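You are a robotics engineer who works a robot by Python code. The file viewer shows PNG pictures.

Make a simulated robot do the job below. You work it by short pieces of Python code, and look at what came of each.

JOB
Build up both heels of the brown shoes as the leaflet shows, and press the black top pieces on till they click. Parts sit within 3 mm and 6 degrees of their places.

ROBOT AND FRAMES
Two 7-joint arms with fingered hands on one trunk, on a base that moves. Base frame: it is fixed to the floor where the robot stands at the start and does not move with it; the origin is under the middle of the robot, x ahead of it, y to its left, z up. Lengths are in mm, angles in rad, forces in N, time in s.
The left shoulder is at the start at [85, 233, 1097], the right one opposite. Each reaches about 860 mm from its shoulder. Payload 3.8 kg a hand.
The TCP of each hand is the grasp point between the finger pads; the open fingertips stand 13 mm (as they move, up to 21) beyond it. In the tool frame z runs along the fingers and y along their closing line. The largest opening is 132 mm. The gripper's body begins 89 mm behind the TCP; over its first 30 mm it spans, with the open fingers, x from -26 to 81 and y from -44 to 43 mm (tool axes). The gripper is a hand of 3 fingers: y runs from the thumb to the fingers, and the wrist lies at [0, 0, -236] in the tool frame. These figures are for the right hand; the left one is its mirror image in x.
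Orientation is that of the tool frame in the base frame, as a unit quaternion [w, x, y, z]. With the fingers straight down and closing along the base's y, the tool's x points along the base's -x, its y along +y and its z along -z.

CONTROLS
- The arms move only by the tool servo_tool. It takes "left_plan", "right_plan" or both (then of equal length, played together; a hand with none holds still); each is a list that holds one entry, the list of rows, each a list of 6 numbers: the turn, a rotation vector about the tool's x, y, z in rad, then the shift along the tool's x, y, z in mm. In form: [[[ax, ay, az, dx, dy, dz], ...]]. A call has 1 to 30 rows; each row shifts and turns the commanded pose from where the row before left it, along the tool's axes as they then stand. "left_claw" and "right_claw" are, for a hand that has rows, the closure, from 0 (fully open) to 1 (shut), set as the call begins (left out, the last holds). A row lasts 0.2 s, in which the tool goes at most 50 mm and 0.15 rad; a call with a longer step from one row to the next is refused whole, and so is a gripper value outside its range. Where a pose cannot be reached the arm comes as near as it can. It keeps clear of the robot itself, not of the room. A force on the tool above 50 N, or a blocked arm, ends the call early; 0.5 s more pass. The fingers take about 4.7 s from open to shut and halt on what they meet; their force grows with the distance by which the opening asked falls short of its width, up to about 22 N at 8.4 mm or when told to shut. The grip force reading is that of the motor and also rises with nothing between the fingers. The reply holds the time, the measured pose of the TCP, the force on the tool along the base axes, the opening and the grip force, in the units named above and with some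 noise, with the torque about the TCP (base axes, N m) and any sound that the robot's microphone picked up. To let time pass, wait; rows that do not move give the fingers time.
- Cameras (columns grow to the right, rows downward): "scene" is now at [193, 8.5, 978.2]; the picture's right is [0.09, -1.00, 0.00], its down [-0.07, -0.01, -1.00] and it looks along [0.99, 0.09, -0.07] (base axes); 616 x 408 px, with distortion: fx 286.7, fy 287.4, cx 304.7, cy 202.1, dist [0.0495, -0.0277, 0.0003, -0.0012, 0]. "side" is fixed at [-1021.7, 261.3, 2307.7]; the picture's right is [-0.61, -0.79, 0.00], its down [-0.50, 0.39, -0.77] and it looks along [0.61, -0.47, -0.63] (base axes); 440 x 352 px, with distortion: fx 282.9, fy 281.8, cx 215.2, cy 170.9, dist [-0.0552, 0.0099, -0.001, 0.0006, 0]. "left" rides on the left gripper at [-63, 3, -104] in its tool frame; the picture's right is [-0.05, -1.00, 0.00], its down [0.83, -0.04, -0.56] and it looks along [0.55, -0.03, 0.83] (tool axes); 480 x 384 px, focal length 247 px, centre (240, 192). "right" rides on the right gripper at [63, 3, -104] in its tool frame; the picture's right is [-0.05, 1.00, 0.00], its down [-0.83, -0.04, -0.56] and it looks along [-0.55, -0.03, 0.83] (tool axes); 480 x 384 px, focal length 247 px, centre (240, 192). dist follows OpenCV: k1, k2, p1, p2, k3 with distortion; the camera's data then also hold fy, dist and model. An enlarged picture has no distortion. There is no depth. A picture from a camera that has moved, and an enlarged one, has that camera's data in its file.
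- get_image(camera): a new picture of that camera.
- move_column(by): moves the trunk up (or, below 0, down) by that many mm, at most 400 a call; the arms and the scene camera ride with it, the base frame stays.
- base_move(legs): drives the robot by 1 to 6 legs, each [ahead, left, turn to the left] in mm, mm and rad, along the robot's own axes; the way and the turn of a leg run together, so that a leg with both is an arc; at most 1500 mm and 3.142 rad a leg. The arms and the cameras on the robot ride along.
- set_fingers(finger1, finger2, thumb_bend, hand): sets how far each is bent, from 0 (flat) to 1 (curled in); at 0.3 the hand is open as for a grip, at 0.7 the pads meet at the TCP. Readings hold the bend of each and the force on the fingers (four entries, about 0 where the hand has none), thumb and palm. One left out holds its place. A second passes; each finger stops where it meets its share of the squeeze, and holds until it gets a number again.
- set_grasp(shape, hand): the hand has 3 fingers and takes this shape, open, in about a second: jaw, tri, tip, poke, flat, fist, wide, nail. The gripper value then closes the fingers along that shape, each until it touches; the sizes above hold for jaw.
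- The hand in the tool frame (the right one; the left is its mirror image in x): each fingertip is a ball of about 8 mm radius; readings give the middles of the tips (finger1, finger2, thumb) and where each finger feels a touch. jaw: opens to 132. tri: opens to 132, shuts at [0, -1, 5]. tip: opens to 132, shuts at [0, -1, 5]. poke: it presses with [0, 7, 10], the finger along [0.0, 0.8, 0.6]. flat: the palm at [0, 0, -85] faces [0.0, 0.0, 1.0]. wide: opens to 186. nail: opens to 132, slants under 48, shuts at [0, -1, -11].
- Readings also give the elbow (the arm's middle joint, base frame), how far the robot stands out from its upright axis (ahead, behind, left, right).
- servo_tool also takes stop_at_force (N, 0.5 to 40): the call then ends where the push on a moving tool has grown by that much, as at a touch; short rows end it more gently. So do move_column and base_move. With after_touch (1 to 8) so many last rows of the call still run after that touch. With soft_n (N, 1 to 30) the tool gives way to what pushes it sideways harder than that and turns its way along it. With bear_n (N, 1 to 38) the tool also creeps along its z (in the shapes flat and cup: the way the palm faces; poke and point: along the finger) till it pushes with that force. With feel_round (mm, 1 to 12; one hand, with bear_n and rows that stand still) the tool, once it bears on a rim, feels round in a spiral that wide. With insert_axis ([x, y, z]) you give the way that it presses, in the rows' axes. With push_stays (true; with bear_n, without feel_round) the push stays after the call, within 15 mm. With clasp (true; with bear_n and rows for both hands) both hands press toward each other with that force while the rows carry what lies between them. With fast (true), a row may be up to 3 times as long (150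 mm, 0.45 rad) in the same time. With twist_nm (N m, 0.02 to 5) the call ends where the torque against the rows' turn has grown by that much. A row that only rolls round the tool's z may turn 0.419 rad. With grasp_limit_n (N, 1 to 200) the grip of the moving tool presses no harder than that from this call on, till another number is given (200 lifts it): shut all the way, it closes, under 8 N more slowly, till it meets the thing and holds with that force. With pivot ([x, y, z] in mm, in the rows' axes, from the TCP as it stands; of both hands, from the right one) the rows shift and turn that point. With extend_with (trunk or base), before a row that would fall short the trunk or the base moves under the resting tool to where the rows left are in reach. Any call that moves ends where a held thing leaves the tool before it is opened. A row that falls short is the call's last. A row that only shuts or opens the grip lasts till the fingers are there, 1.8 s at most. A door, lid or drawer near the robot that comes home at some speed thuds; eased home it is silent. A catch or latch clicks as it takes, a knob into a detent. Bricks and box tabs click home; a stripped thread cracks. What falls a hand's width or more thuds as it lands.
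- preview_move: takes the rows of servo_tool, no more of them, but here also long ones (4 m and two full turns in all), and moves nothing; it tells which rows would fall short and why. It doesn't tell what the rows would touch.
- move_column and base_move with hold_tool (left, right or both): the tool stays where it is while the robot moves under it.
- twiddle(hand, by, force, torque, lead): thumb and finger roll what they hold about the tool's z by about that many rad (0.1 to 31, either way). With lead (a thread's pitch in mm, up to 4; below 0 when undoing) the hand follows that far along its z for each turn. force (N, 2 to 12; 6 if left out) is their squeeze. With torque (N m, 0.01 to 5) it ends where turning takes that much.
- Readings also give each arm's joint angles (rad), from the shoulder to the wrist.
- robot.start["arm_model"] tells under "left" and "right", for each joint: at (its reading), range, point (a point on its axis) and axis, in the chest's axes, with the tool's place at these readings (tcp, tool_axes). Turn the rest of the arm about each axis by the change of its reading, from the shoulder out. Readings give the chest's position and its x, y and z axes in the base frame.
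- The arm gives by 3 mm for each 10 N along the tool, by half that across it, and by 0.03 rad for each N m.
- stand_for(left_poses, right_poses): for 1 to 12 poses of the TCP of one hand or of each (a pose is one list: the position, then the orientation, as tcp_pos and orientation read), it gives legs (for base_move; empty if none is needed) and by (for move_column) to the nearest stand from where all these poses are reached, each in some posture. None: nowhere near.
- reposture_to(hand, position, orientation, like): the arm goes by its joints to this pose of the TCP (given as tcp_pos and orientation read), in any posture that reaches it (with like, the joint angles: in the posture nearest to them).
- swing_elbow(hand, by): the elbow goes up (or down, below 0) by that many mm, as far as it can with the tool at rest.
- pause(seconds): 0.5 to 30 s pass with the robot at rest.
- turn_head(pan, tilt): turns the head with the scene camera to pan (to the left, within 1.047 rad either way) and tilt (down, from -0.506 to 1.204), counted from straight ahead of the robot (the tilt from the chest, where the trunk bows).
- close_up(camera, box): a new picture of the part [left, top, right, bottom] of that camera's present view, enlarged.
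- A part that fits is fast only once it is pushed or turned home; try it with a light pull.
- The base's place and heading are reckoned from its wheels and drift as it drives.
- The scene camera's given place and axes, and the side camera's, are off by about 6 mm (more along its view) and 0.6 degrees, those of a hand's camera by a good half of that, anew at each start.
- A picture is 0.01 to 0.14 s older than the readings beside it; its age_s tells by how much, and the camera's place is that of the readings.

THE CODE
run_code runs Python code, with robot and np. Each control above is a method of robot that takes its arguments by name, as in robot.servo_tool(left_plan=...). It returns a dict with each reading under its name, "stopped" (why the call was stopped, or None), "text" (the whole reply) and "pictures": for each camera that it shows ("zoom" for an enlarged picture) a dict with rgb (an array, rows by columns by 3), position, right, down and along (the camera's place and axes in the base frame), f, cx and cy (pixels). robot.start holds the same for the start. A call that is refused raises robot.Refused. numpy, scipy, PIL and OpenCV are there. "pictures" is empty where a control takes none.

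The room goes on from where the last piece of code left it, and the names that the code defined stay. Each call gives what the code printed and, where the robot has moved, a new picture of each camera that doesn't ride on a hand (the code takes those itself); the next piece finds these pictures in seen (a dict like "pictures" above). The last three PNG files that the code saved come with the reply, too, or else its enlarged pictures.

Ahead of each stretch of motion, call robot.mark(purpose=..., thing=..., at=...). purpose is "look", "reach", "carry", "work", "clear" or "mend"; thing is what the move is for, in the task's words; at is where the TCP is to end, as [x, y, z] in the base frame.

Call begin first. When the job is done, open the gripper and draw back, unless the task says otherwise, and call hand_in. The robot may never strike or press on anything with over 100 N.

Request:
begin()

```text
The code runs in /workdir/runs/start0.
clock: 0.0
left_tcp_pos: [464.4, 203.2, 1131.8]
left_orientation: [-0.001, 0.001, 1.0, 0.0]
left_force: [0.3, 0.2, -0.5]
left_moment: [0.01, 0.0, 0.0]
left_grip_width: 132.1
left_gripper_force: 0.0
left_shape: jaw
left_bend: [0.3, 0.3, 0.3]
left_finger forces: [0.0, 0.0, 0.1, 0.0, 0.1, 0.1]
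left_fingertips: [[-12.2, 74.2, 4.6], [11.4, 73.6, 5.2], [0.0, -74.9, 3.8]]
left_joint angles: [2.323, 1.234, -1.127, 1.63, -1.114, 2.011, -0.51]
left_elbow: [313.8, 422.1, 1230.3]
right_tcp_pos: [337.6, -158.5, 1241.8]
right_orientation: [0.0, 0.001, 1.0, 0.001]
right_force: [0.2, 0.1, 0.7]
right_moment: [-0.01, 0.01, -0.03]
right_grip_width: 131.8
right_gripper_force: 0.1
right_shape: jaw
right_bend: [0.3, 0.3, 0.3]
right_finger forces: [0.1, 0.0, 0.0, 0.0, 0.1, 0.0]
right_fingertips: [[11.4, 73.9, 5.6], [-12.4, 73.7, 4.9], [0.0, -75.3, 3.9]]
right_joint angles: [2.897, 1.236, -1.449, 1.682, 2.452, -2.011, -0.304]
right_elbow: [238.6, -400.0, 1330.2]
trunk travel left (down, up): [-383.0, 99.0]
robot x, y, heading: [-0.2, 2.0, -0.0]
stands out: [552.0, 280.0, 491.0, 466.0]
chest position: [38.4, 0.5, 1082.4]
chest axes: [[0.8994, 0.0, -0.4372], [0.0, 1.0, 0.0], [0.4372, 0.0, 0.8994]]
head pan, tilt: [0.087, 0.072]
at 0 s; pictures: scene, side
```

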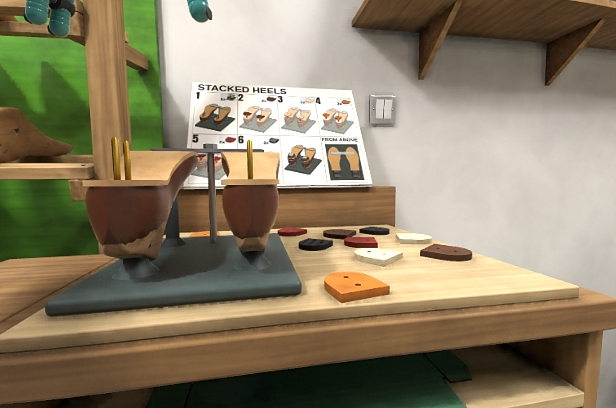

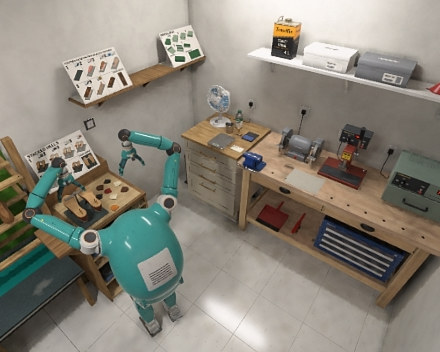

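```python
from PIL import Image
import cv2
def save(p,name,scale=1):
    im=Image.fromarray(np.asarray(p['rgb'] if isinstance(p,dict) else p).astype(np.uint8))
    if scale!=1: im=im.resize((int(im.width*scale),int(im.height*scale)),Image.LANCZOS)
    im.save(name)
r=robot.close_up(camera='scene',box=[180,70,380,200])
print(r['text']); print(r['pictures'].keys()); 
z=r['pictures']['zoom']; print({k:(v if k!='rgb' else v.shape) for k,v in z.items()})
save(z,'leaf.png')
rl=robot.get_image(camera='left'); rr=robot.get_image(camera='right')
save(rl['pictures']['left'],'l.png',2); save(rr['pictures']['right'],'r.png',2)
print(robot.start.keys()); print(robot.start['arm_model'])
```

```text
3.10 times; it has an f, cx and cy of its own
dict_keys(['zoom'])
{'position': array([193. ,   8.5, 978.2]), 'right': array([ 0.0872, -0.9962,  0.    ]), 'down': array([-0.0716, -0.0063, -0.9974]), 'along': array([ 0.9936,  0.087 , -0.0718]), 'f': 889.4, 'cx': 382.9, 'cy': 411.0, 'age_s': 0.12, 'rgb': (411, 616, 3)}
dict_keys(['stopped', 'text', 'clock', 'left_tcp_pos', 'left_orientation', 'left_force', 'left_moment', 'left_grip_width', 'left_gripper_force', 'left_shape', 'left_bend', 'left_finger forces', 'left_fingertips', 'left_joint angles', 'left_elbow', 'right_tcp_pos', 'right_orientation', 'right_force', 'right_moment', 'right_grip_width', 'right_gripper_force', 'right_shape', 'right_bend', 'right_finger forces', 'right_fingertips', 'right_joint angles', 'right_elbow', 'trunk travel left (down, up)', 'robot x, y, heading', 'stands out', 'chest position', 'chest axes', 'head pan, tilt', 'pictures', 'arm_model'])
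{'left': {'at': [2.32286, 1.2343, -1.12801, 1.63084, -1.11387, 2.00992, -0.50964], 'range': [[-1.15192, 2.96706], [-0.40143, 2.56563], [-2.56563, 2.56563], [0.03491, 2.51327], [-2.86234, 2.86234], [-2.00713, 2.00713], [-3.00197, 3.00197]], 'point': [[20.0, 173.9, 0.0], [34.9, 232.8, 32.8], [76.9, 295.5, 93.3], [181.9, 419.5, 252.7], [215.3, 362.1, 327.1], [258.0, 202.2, 443.6], [282.1, 202.2, 394.1]], 'axis': [[0.0, -0.9553, -0.2955], [-0.6831, -0.2158, 0.6977], [-0.4341, -0.6482, -0.6256], [0.8689, -0.1179, -0.4808], [-0.2114, 0.7899, -0.5757], [0.7851, 0.4881, 0.3814], [-0.4371, 0.0003, 0.8994]], 'slides': [False, False, False, False, False, False, False], 'tcp': [361.3, 202.2, 231.0], 'tool_axes': [[-0.8994, -0.0002, -0.4371], [0.0, 1.0, -0.0004], [0.4371, -0.0003, -0.8994]]}, 'right': {'at': [2.89725, 1.23482, -1.44845, 1.6818, 2.45236, -2.0101, -0.30439], 'range': [[-1.15192, 2.96706], [-0.40143, 2.56563], [-2.56563, 2.56563], [0.03491, 2.51327], [-2.86234, 2.86234], [-2.00713, 2.00713], [-3.00197, 3.00197]], 'point': [[20.0, -173.9, 0.0], [24.9, -231.0, 38.4], [38.8, -288.9, 114.6], [73.5, -400.2, 310.1], [83.5, -333.1, 383.2], [95.3, -158.6, 485.0], [119.4, -158.5, 435.6]], 'axis': [[0.0, -0.9553, 0.2955], [0.9703, -0.0715, -0.2311], [0.1437, -0.5983, 0.7883], [-0.9868, -0.0265, 0.1597], [0.0583, 0.8622, 0.5033], [0.8576, -0.3013, 0.4167], [0.4376, 0.0021, -0.8992]], 'slides': [False, False, False, False, False, False, False], 'tcp': [198.7, -158.2, 272.5], 'tool_axes': [[-0.8992, 0.0016, -0.4376], [0.0006, 1.0, 0.0026], [0.4376, 0.0021, -0.8992]]}}
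at 0 s; pictures: leaf.png, l.png, r.png
```

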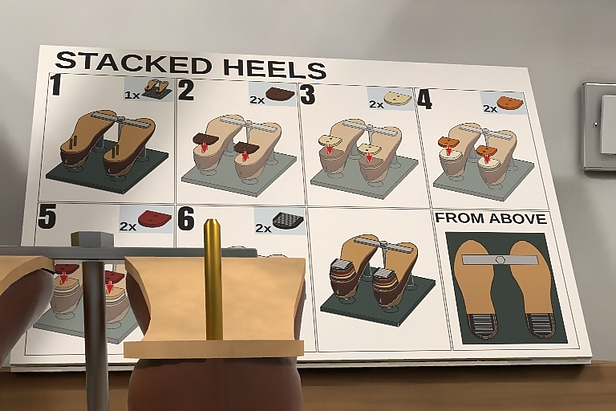

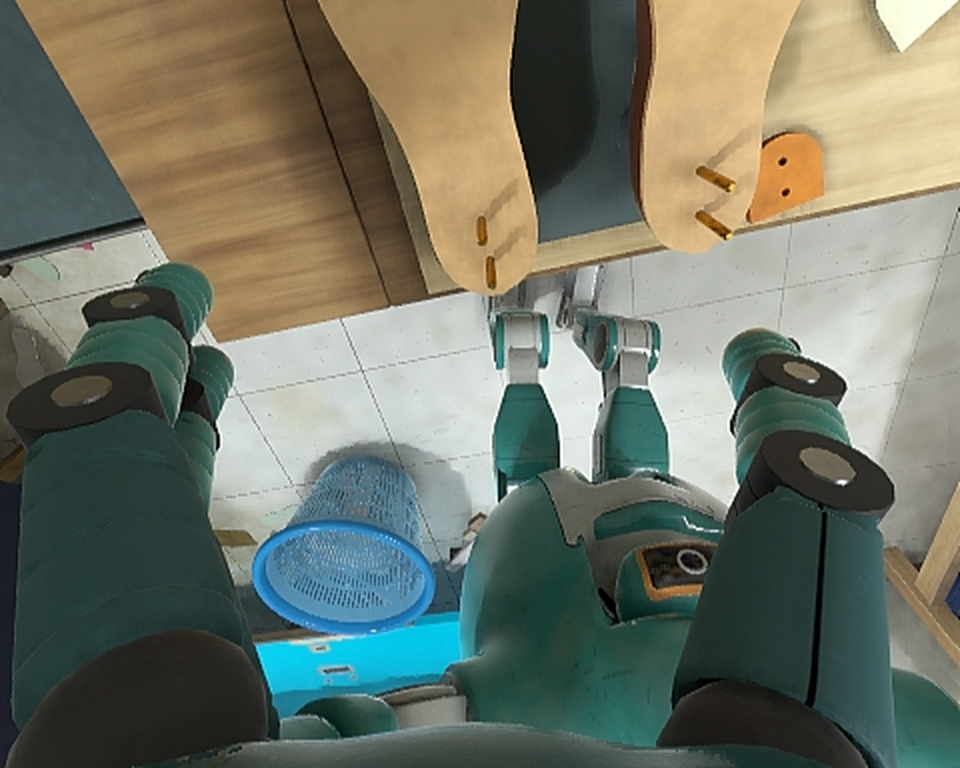

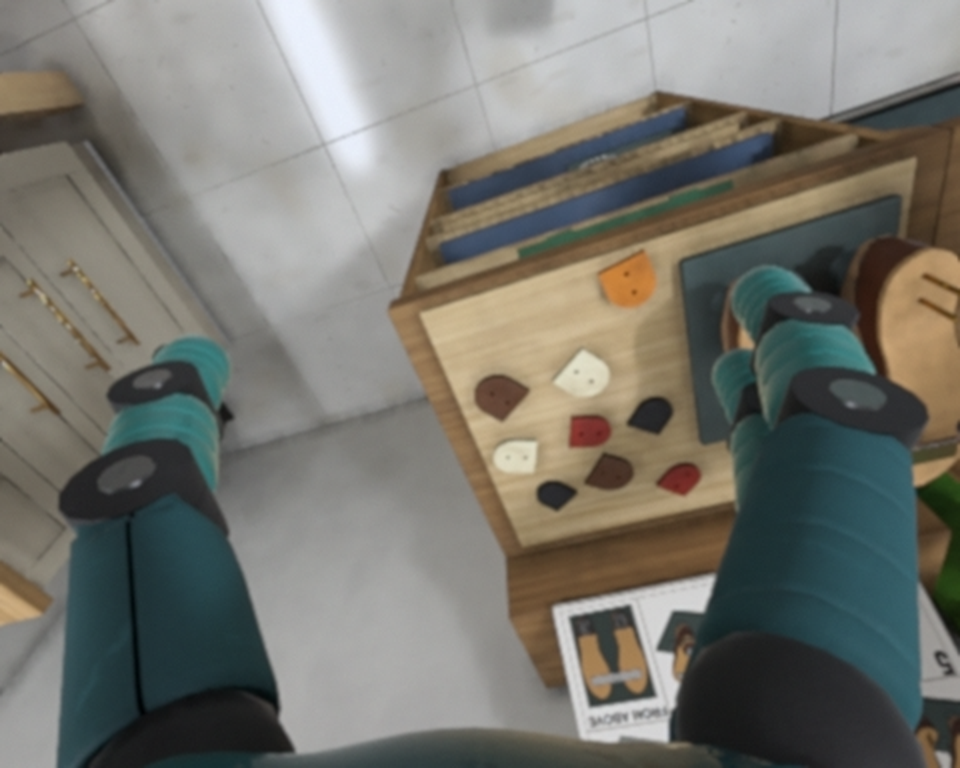

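```python
def zoom(cam,box,name=None,scale=1):
    r=robot.close_up(camera=cam,box=[float(b) for b in box]); z=r['pictures']['zoom']
    if name: save(z,name,scale)
    return z
zoom('scene',[188,85,280,140],'a.png',2);zoom('scene',[274,85,366,140],'b.png',2);zoom('scene',[274,132,372,192],'c.png',2)
```

```text
at 0 s; pictures: a.png, b.png, c.png
```

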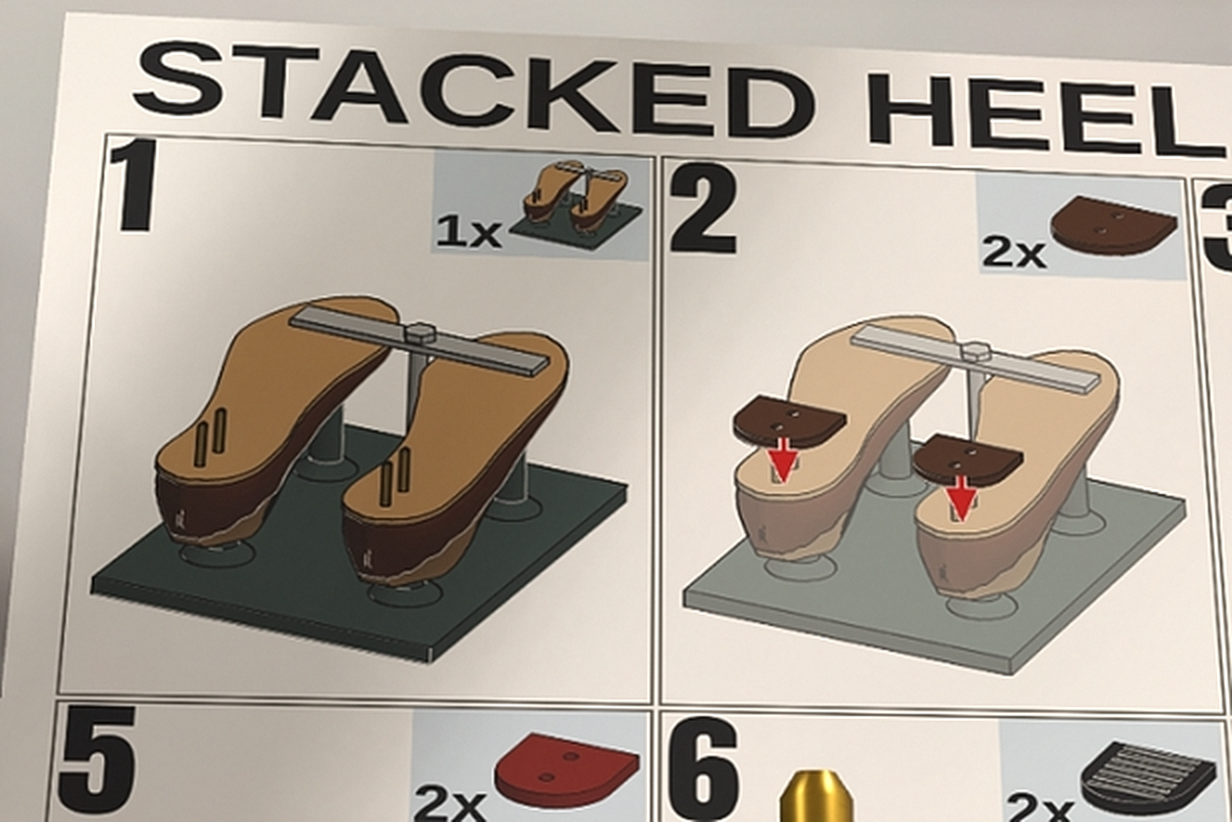

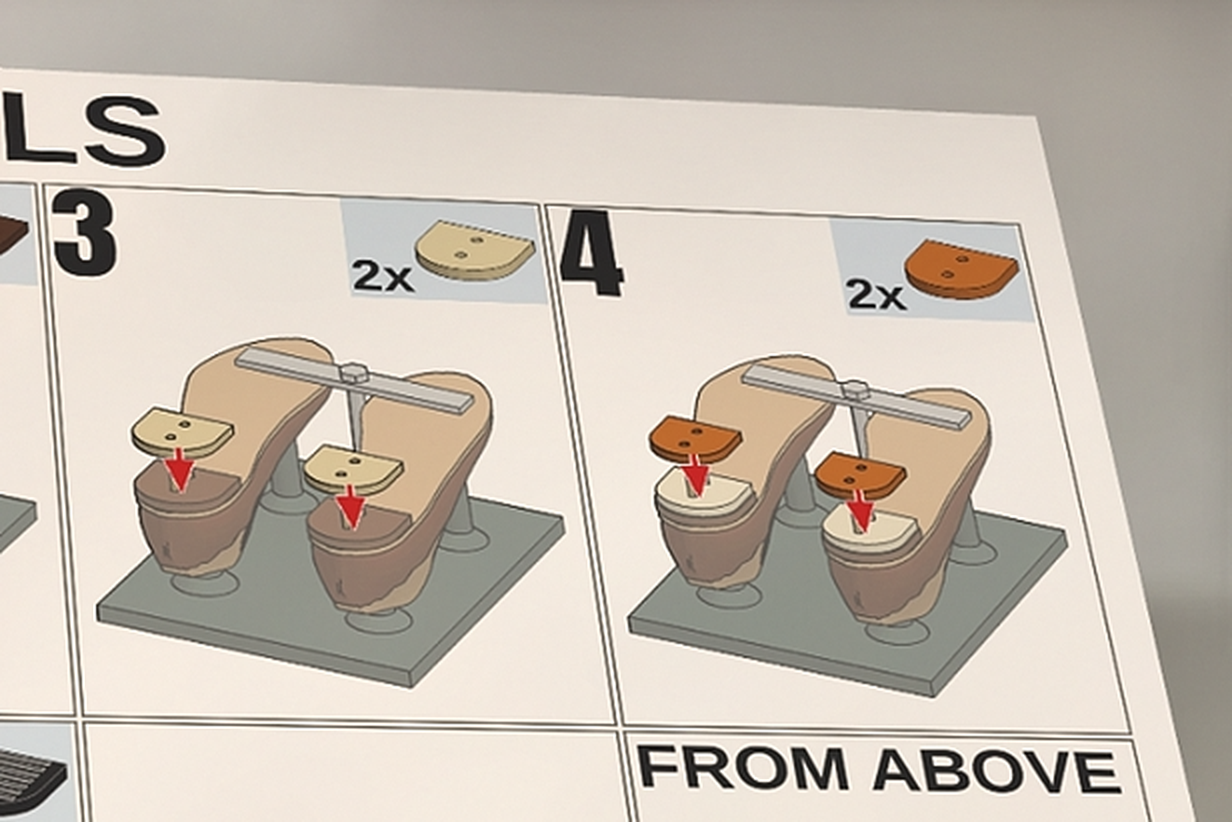

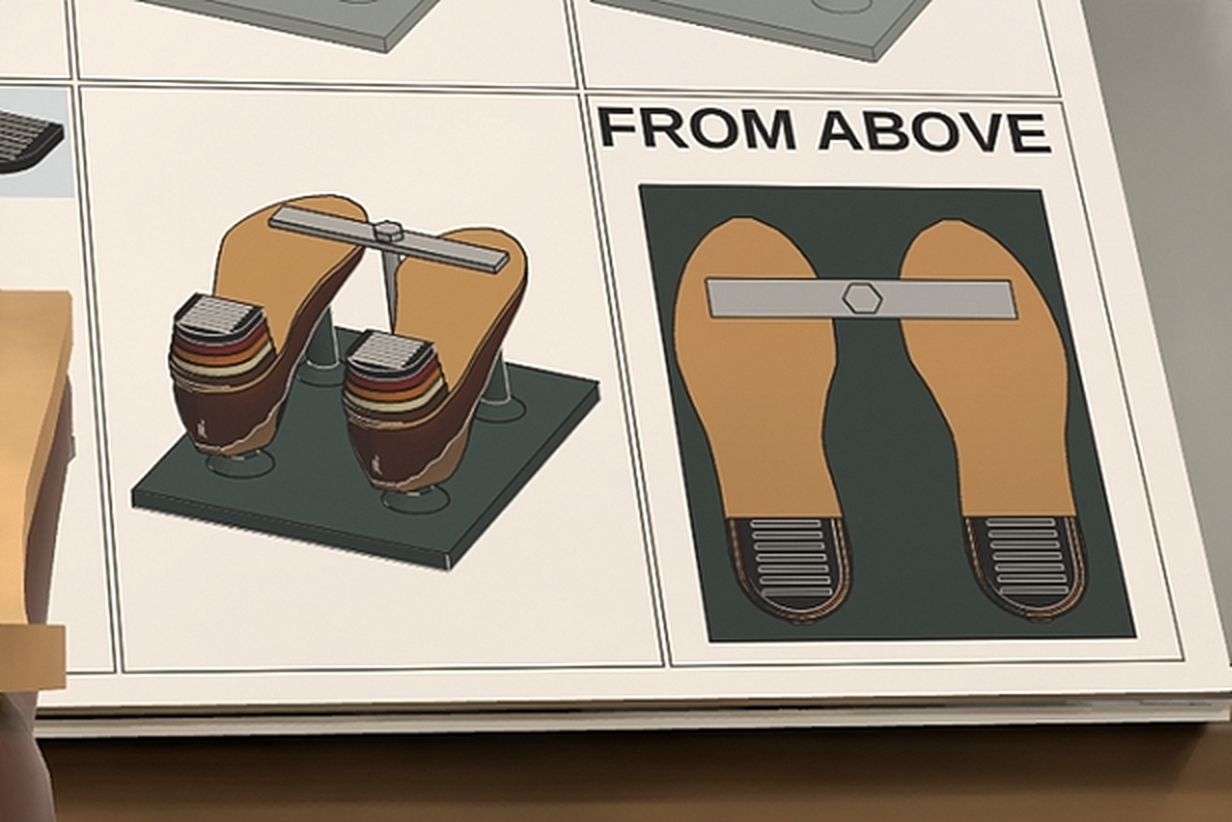

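```python
zoom('scene',[270,205,490,315],'a.png',2);zoom('scene',[150,200,290,280],'b.png',2);zoom('side',[45,150,155,238],'c.png',2.5)
```

```text
at 0 s; pictures: a.png, b.png, c.png
```

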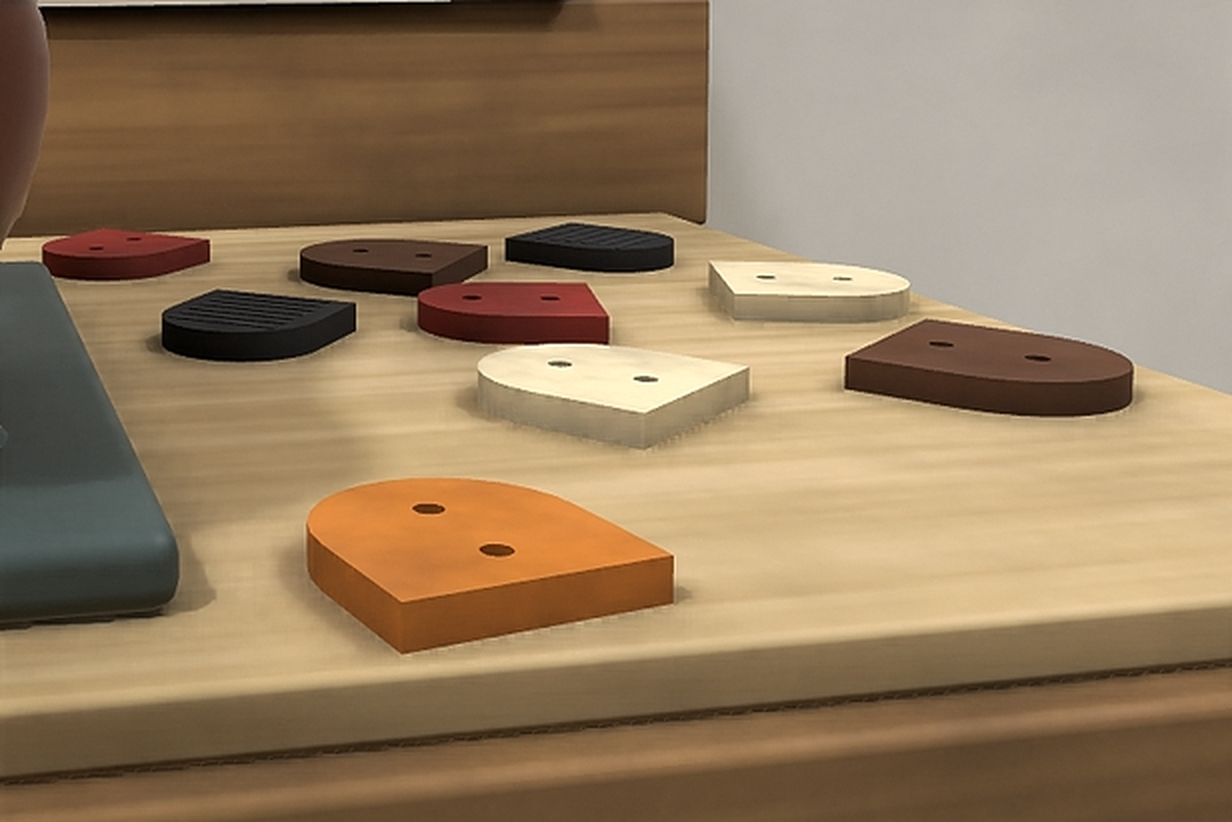

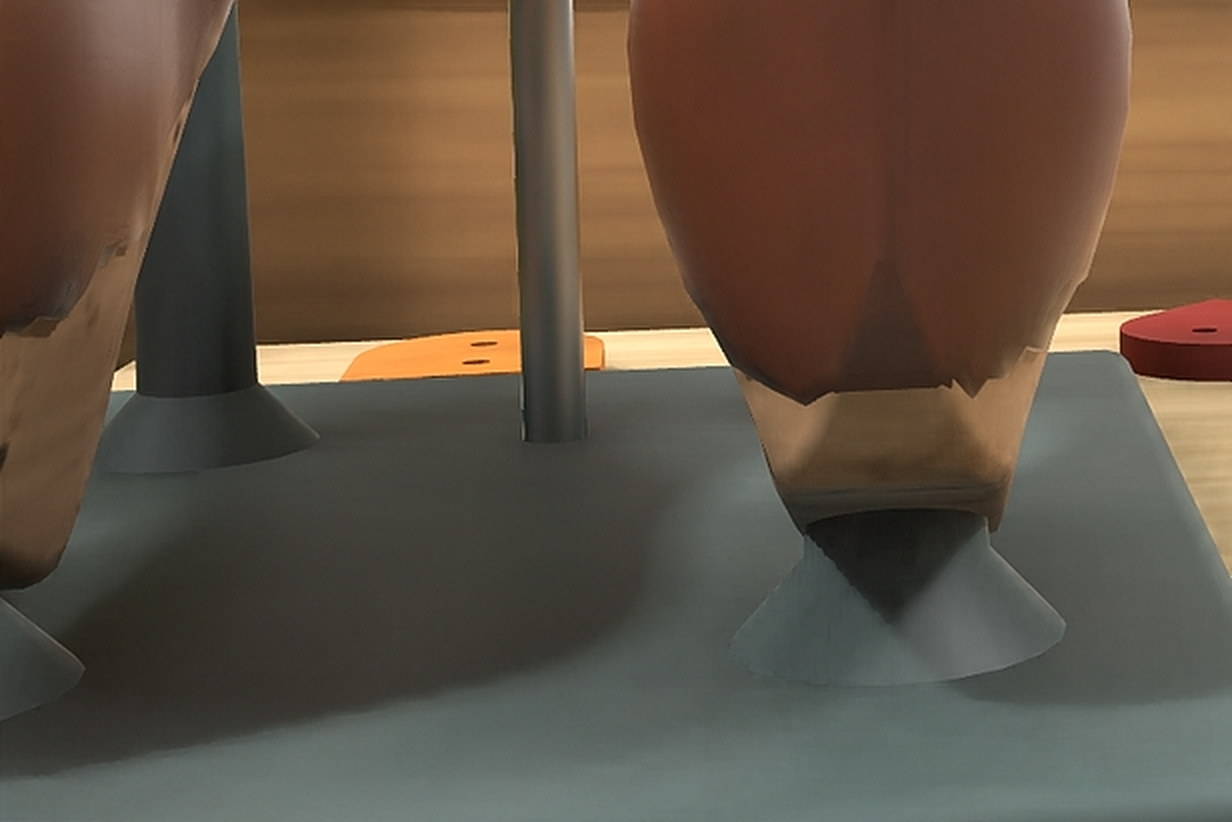

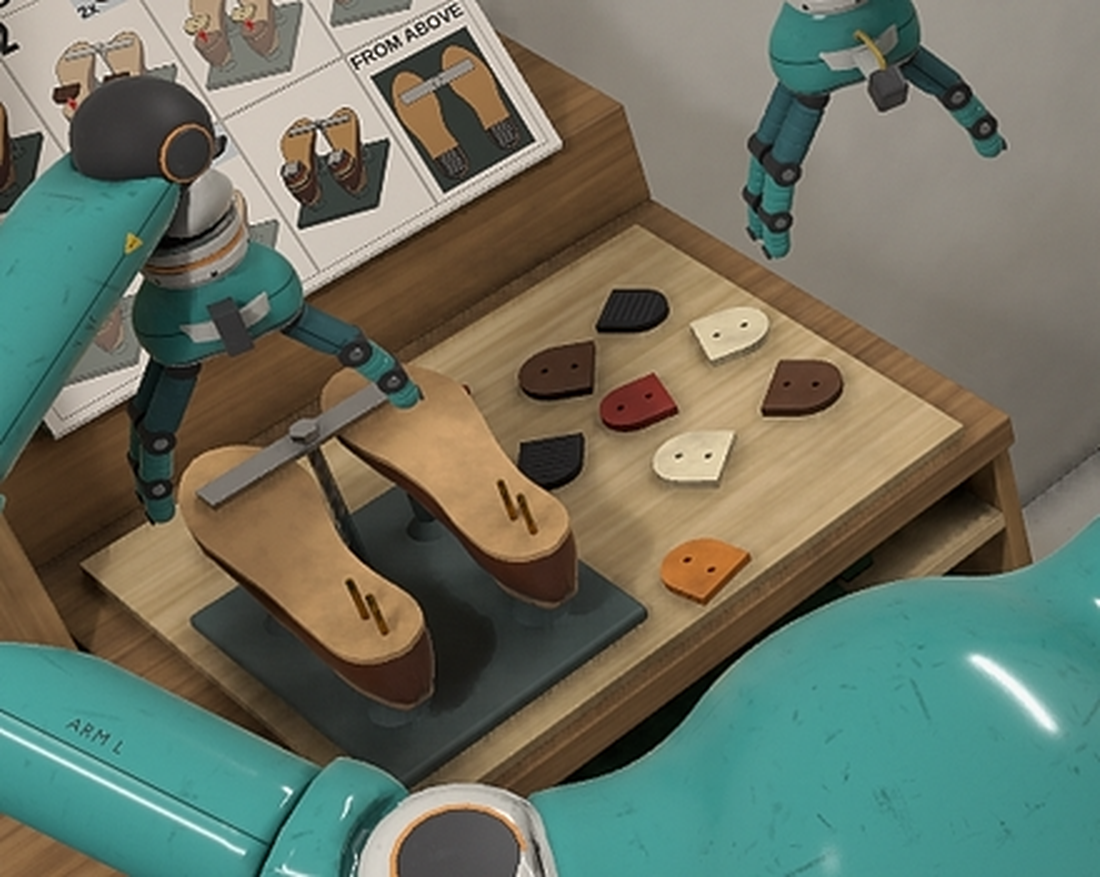

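```python
zr=zoom('right',[225,110,385,270],'a.png',2.5);zl=zoom('left',[200,60,420,170],'b.png',2.5);zs=zoom('scene',[70,120,290,270],'c.png',2)
for z in (zr,zl,zs): print({k:(v if k!='rgb' else v.shape) for k,v in z.items()})
```

```text
{'position': array([ 275.2, -155.1, 1343.9]), 'right': array([0.0522, 0.9987, 0.0018]), 'down': array([ 0.8298, -0.0443,  0.5563]), 'along': array([ 0.5557, -0.0276, -0.8309]), 'f': 593.4, 'cx': 84.0, 'cy': 196.8, 'age_s': 0.118, 'rgb': (384, 480, 3)}
{'position': array([ 527.1,  205.7, 1235.5]), 'right': array([ 0.0521, -0.9986, -0.    ]), 'down': array([-0.8307, -0.0434,  0.5551]), 'along': array([-0.5544, -0.0289, -0.8318]), 'f': 539.4, 'cx': 87.3, 'cy': 360.0, 'age_s': 0.107, 'rgb': (384, 480, 3)}
{'position': array([193. ,   8.5, 978.2]), 'right': array([ 0.0872, -0.9962,  0.    ]), 'down': array([-0.0716, -0.0063, -0.9974]), 'along': array([ 0.9936,  0.087 , -0.0718]), 'f': 789.7, 'cx': 643.8, 'cy': 224.6, 'age_s': 0.12, 'rgb': (411, 616, 3)}
at 0 s; pictures: a.png, b.png, c.png
```

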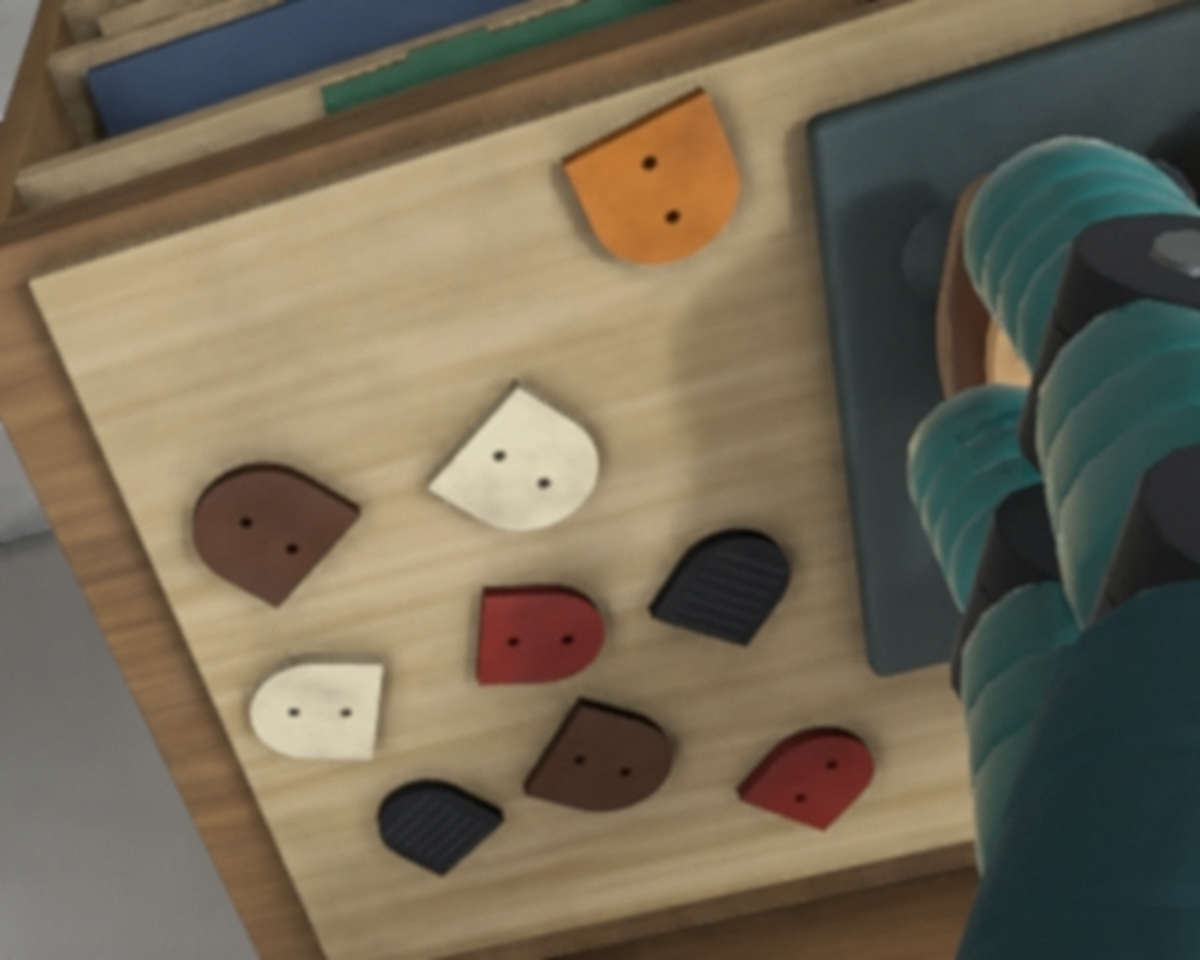

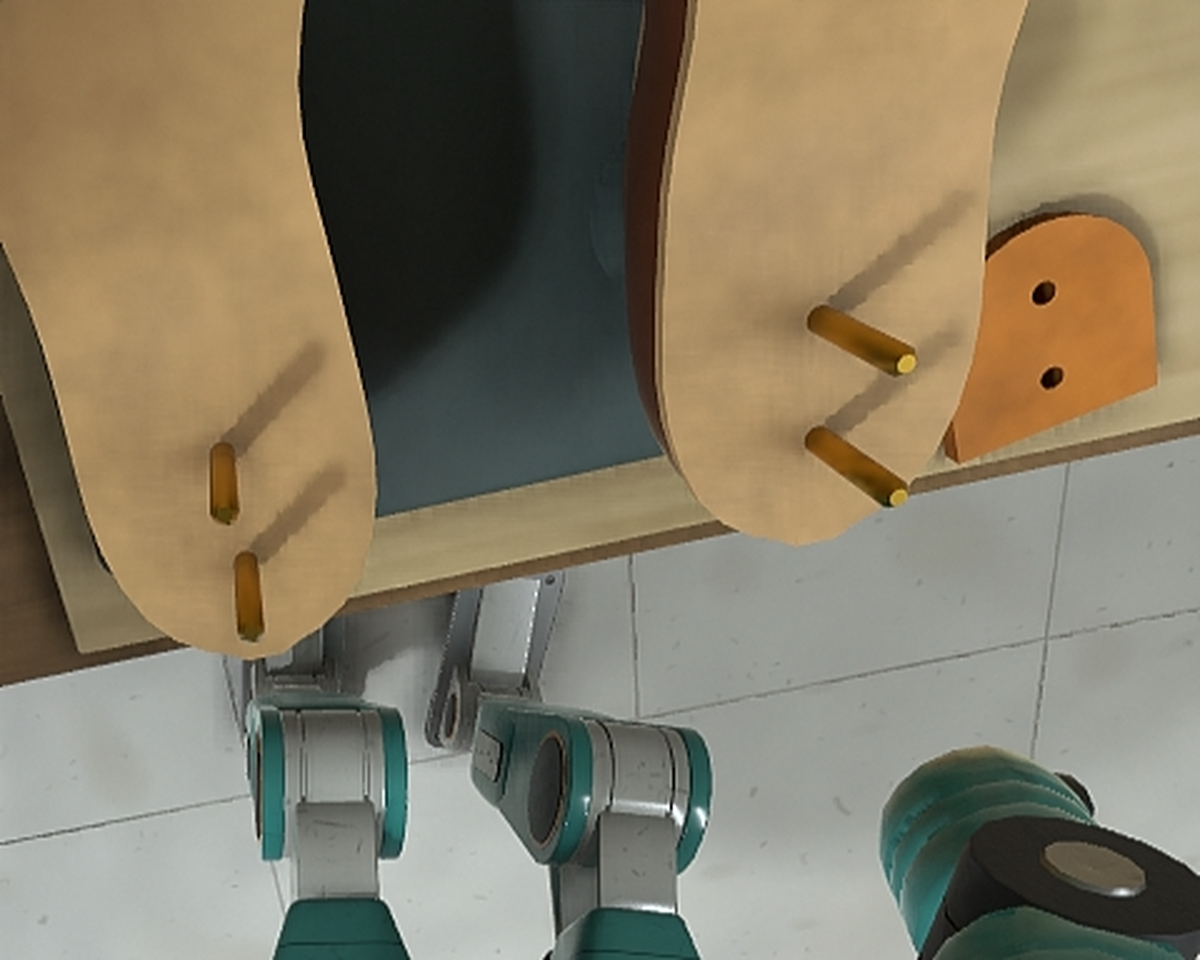

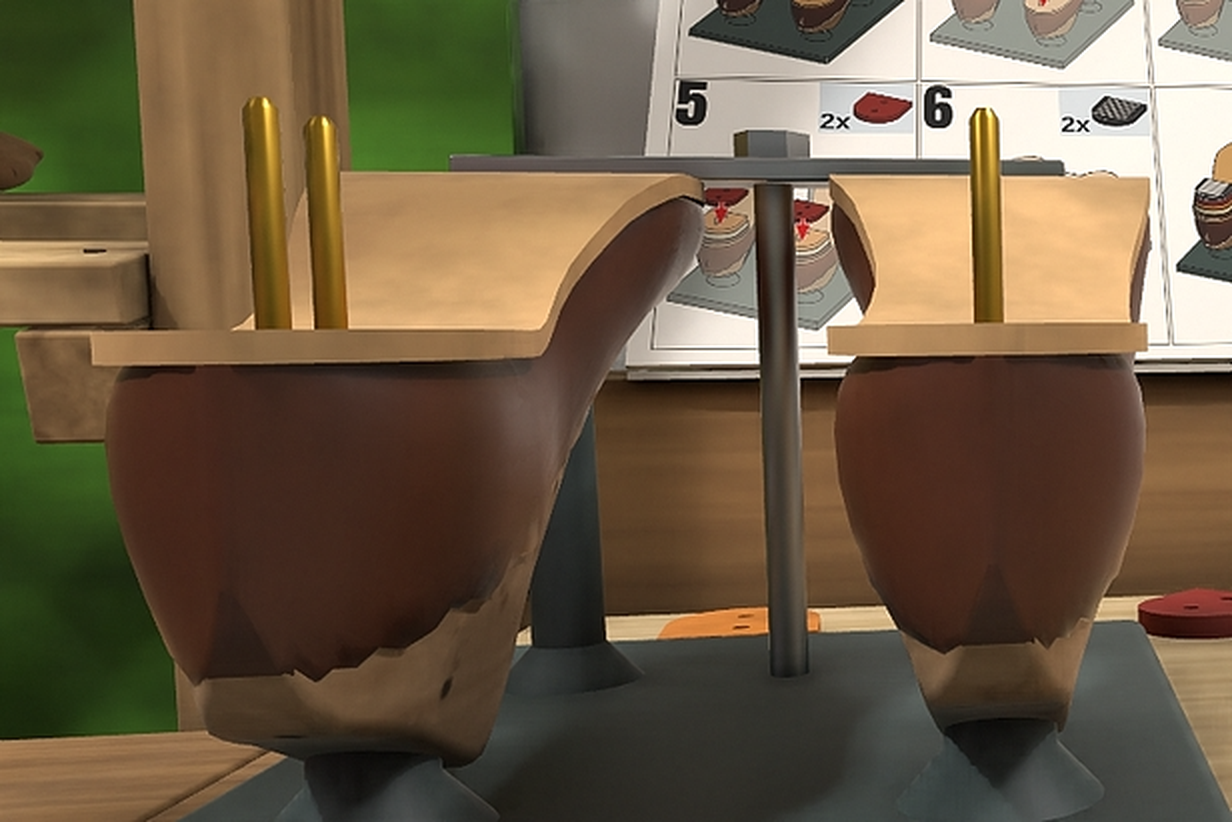

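```python
from scipy.spatial.transform import Rotation as Rot
from scipy.optimize import least_squares
np.set_printoptions(precision=2,suppress=True,linewidth=160)
def ray(p,u,v):
    d=np.array(p['along'])+np.array(p['right'])*(u-p['cx'])/p['f']+np.array(p['down'])*(v-p['cy'])/p.get('fy',p['f'])
    return np.array(p['position'],float),d/np.linalg.norm(d)
def proj(p,X):
    X=np.asarray(X,float)-np.array(p['position'])
    zc=X@np.array(p['along'])
    return np.stack([p['cx']+p['f']*(X@np.array(p['right']))/zc,p['cy']+p.get('fy',p['f'])*(X@np.array(p['down']))/zc],-1)
def tri(rays):
    A=np.zeros((3,3));b=np.zeros(3)
    for o,d in rays:
        M=np.eye(3)-np.outer(d,d);A+=M;b+=M@o
    X=np.linalg.solve(A,b)
    return X,[round(float(np.linalg.norm(np.cross(X-o,d))),2) for o,d in rays]
def onz(p,u,v,z):
    o,d=ray(p,u,v);return o+d*(z-o[2])/d[2]
zs2=zoom('scene',[270,205,490,315]); zd=zoom('side',[45,150,155,238]); zs3=zoom('scene',[150,200,290,280])
S0=dict(zr=zr,zl=zl,zs=zs,zs2=zs2,zd=zd,zs3=zs3)
H={'or_f':((496,550),(650,162)),'or_r':((428,509),(672,216)),
'cr1_f':((645,379),(499,456)),'cr1_r':((560,364),(544,483)),
'br1_f':((941,344),(292,549)),'br1_r':((1037,358),(246,522)),
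'rd1_f':((550,298),(513,642)),'rd1_r':((471,298),(567,640)),
'cr2_f':((766,277),(346,713)),'cr2_r':((842,279),(294,712)),
'br2_f':((423,255),(579,760)),'br2_r':((361,251),(625,772)),
'rd2_f':((134,239),(800,798)),'rd2_r':((96,248),(831,765))}
for k,(a,b) in H.items():
    print(k,*tri([ray(zs2,a[0]/2,a[1]/2),ray(zr,b[0]/2.5,b[1]/2.5)]))
print('orange L/R',tri([ray(zl,1051/2.5,378/2.5),ray(zr,650/2.5,162/2.5)]),tri([ray(zl,1043/2.5,293/2.5),ray(zr,672/2.5,216/2.5)]))
print('orange L/S',tri([ray(zl,1051/2.5,378/2.5),ray(zs2,496/2,550/2)]),tri([ray(zl,1043/2.5,293/2.5),ray(zs2,428/2,509/2)]))
for k,a,b,c in [('Lrear',(257,97),(251,633),(369,596)),('Lfront',(319,116),(225,516),(350,581)),('Rrear',(983,108),(897,497),(520,497)),('Rfront',(983,125),(906,363),(502,482))]:
    print(k,*tri([ray(zs,a[0]/2,a[1]/2),ray(zl,b[0]/2.5,b[1]/2.5)]),*tri([ray(zd,c[0]/2.5,c[1]/2.5),ray(zl,b[0]/2.5,b[1]/2.5)]))
for k,a,b in [('Lrear',(272,329),(246,562)),('Lfront',(331,329),(222,453)),('Rrear',(988,323),(817,439)),('Rfront',(988,323),(820,318))]:
    print(k,*tri([ray(zs,a[0]/2,a[1]/2),ray(zl,b[0]/2.5,b[1]/2.5)]))
```

```text
or_f [463.23 -19.14 880.48] [0.7, 0.7]
or_r [482.8   -9.23 880.45] [1.09, 1.09]
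cr1_f [573.26 -63.29 882.95] [0.05, 0.05]
cr1_r [586.25 -45.68 882.87] [0.22, 0.22]
br1_f [ 609.31 -141.43  884.93] [1.15, 1.15]
br1_r [ 595.48 -158.64  885.15] [1.35, 1.35]
rd1_f [661.64 -52.82 883.84] [0.15, 0.15]
rd1_r [662.53 -30.74 883.12] [0.49, 0.49]
cr2_f [ 694.24 -120.68  885.27] [0.82, 0.82]
cr2_r [ 692.21 -142.28  885.47] [1.0, 1.0]
br2_f [728.34 -20.4  883.88] [0.57, 0.57]
br2_r [736.85  -0.07 883.45] [0.49, 0.49]
rd2_f [757.79  78.78 882.56] [1.29, 1.29]
rd2_r [738.94  89.21 882.3 ] [1.62, 1.62]
orange L/R (array([461.53, -15.23, 873.12]), [4.97, 4.97]) (array([481.27,  -5.54, 872.8 ]), [5.06, 5.06])
orange L/S (array([458.88, -13.82, 879.69]), [4.98, 4.98]) (array([478.46,  -3.77, 879.84]), [4.87, 4.87])
Lrear [ 436.09  195.93 1016.38] [0.81, 0.81] [ 434.52  196.09 1011.13] [1.01, 1.01]
Lfront [ 456.62  201.15 1016.38] [0.27, 0.27] [ 455.14  201.74 1011.14] [0.92, 0.92]
Rrear [ 465.91   88.53 1016.55] [3.05, 3.05] [ 463.99   89.34 1010.76] [0.42, 0.42]
Rfront [ 486.46   94.21 1016.47] [2.86, 2.86] [ 485.03   94.39 1010.66] [0.06, 0.06]
Lrear [435.85 195.7  979.21] [0.24, 0.24]
Lfront [456.84 201.26 979.36] [0.1, 0.1]
Rrear [465.59  87.98 979.41] [2.87, 2.87]
Rfront [486.42  93.83 979.58] [2.85, 2.85]
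at 0 s; pictures: 014_zoom.png, 015_zoom.png, 016_zoom.png
```

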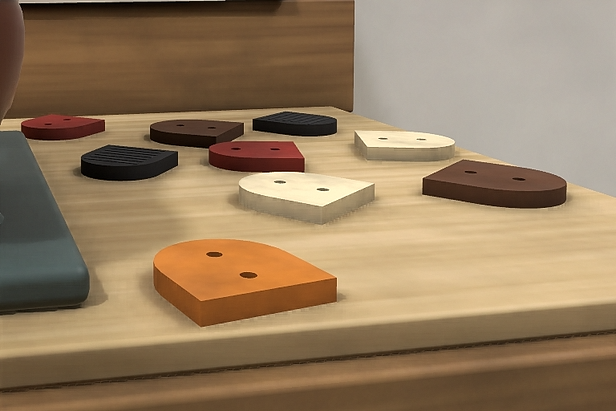

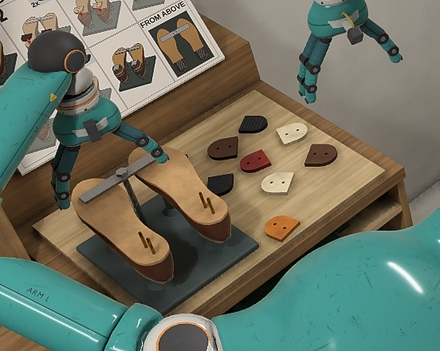

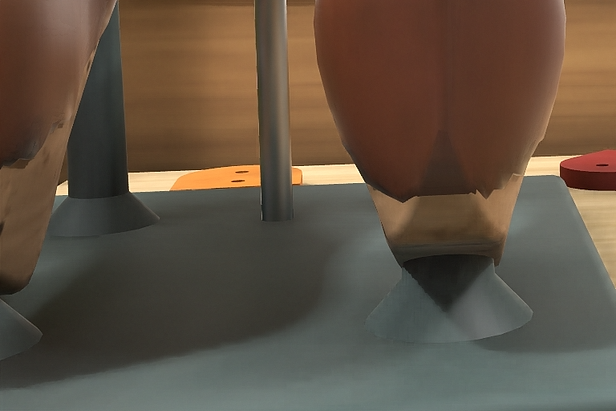

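```python
th=np.radians(15.3); U=np.array([np.cos(th),np.sin(th),0]);V=np.array([-np.sin(th),np.cos(th),0])
def uv(X): return np.array([X@U,X@V,X[2]])
for k,a in [('or2_f',(483,344)),('or2_r',(476,362)),('or2 cornerR',(604,337)),('rd2_r',(1204,330))]:
    for z in (880,882): X=onz(zs3,a[0]/2,a[1]/2,z); print(k,z,X,uv(X))
for k,a,z in [('mat FR',(30,283),874),('stand FR',(812,120),890),('stand BR',(878,673),890),('mat back',(900,855),874),('bench front',(300,150),864),('backboard foot',(900,890),864)]:
    X=onz(zr,a[0]/2.5,a[1]/2.5,z); print(k,X,uv(X))
for k,a,z in [('mat FR',(962,426),874),('mat BR',(637,226),874),('mat BL',(81,566),874),('stand BL',(191,620),890),('stand FR',(647,612),890),('toeL',(195,457),1020),('toeR',(335,373),1020),('bolt',(304,430),1030),('back top R',(622,106),970),('back foot R',(650,200),864),('bench FR',(1012,420),864),('Lrear',(369,596),1015),('or1_f',(712,570),882),('leaf BR',(562,148),970),('leaf BL',(56,438),970)]:
    X=onz(zd,a[0]/2.5,a[1]/2.5,z); print('side',k,X,uv(X))
zoom('side',[0,100,220,340],'a.png',2.5)
zoom('side',[0,130,100,230],'b.png',2.5)
zoom('scene',[0,0,308,204],'c.png',2)
```

```text
or2_f 880 [723.91 246.44 880.  ] [763.28  46.68 880.  ]
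or2_f 882 [713.1  241.59 882.  ] [751.57  44.86 882.  ]
or2_r 880 [703.26 238.79 880.  ] [741.35  44.76 880.  ]
or2_r 882 [692.87 234.1  882.  ] [730.09  42.97 882.  ]
or2 cornerR 880 [734.66 223.62 880.  ] [767.63  21.83 880.  ]
or2 cornerR 882 [723.63 219.23 882.  ] [755.83  20.52 882.  ]
rd2_r 880 [755.1   93.26 880.  ] [ 752.95 -109.3   880.  ]
rd2_r 882 [743.66  91.54 882.  ] [ 741.45 -107.94  882.  ]
mat FR [ 498.64 -228.74  874.  ] [ 420.6  -352.21  874.  ]
stand FR [447.84  26.89 890.  ] [439.06 -92.24 890.  ]
stand BR [680.41  93.04 890.  ] [680.84 -89.8  890.  ]
mat back [805.42 133.41 874.  ] [812.08 -83.84 874.  ]
bench front [ 459.13 -133.48  864.  ] [ 407.63 -249.9   864.  ]
backboard foot [840.95 144.5  864.  ] [849.27 -82.53 864.  ]
side mat FR [ 490.68 -218.89  874.  ] [ 415.53 -340.61  874.  ]
side mat BR [ 870.81 -113.64  874.  ] [ 809.96 -339.4   874.  ]
side mat BL [743.65 344.09 874.  ] [808.09 135.67 874.  ]
side stand BL [623.05 295.7  890.  ] [679.   120.82 890.  ]
side stand FR [437.31  43.06 890.  ] [433.17 -73.86 890.  ]
side toeL [ 623.4   250.19 1020.  ] [ 667.32   76.82 1020.  ]
side toeR [ 650.85  150.4  1020.  ] [ 667.47  -26.67 1020.  ]
side bolt [ 592.88  185.14 1030.  ] [ 620.73   22.13 1030.  ]
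side back top R [ 899.65 -136.26  970.  ] [ 831.81 -368.82  970.  ]
side back foot R [ 910.53 -137.72  864.  ] [ 841.92 -373.11  864.  ]
side bench FR [ 483.96 -255.38  864.  ] [ 399.42 -374.03  864.  ]
side Lrear [ 430.12  197.3  1015.  ] [ 466.94   76.8  1015.  ]
side or1_f [456.03  -9.77 882.  ] [ 437.29 -129.76  882.  ]
side leaf BR [874.95 -77.9  970.  ] [ 823.38 -306.02  970.  ]
side leaf BL [766.72 321.68 970.  ] [824.43 107.96 970.  ]
at 0 s; pictures: a.png, b.png, c.png
```

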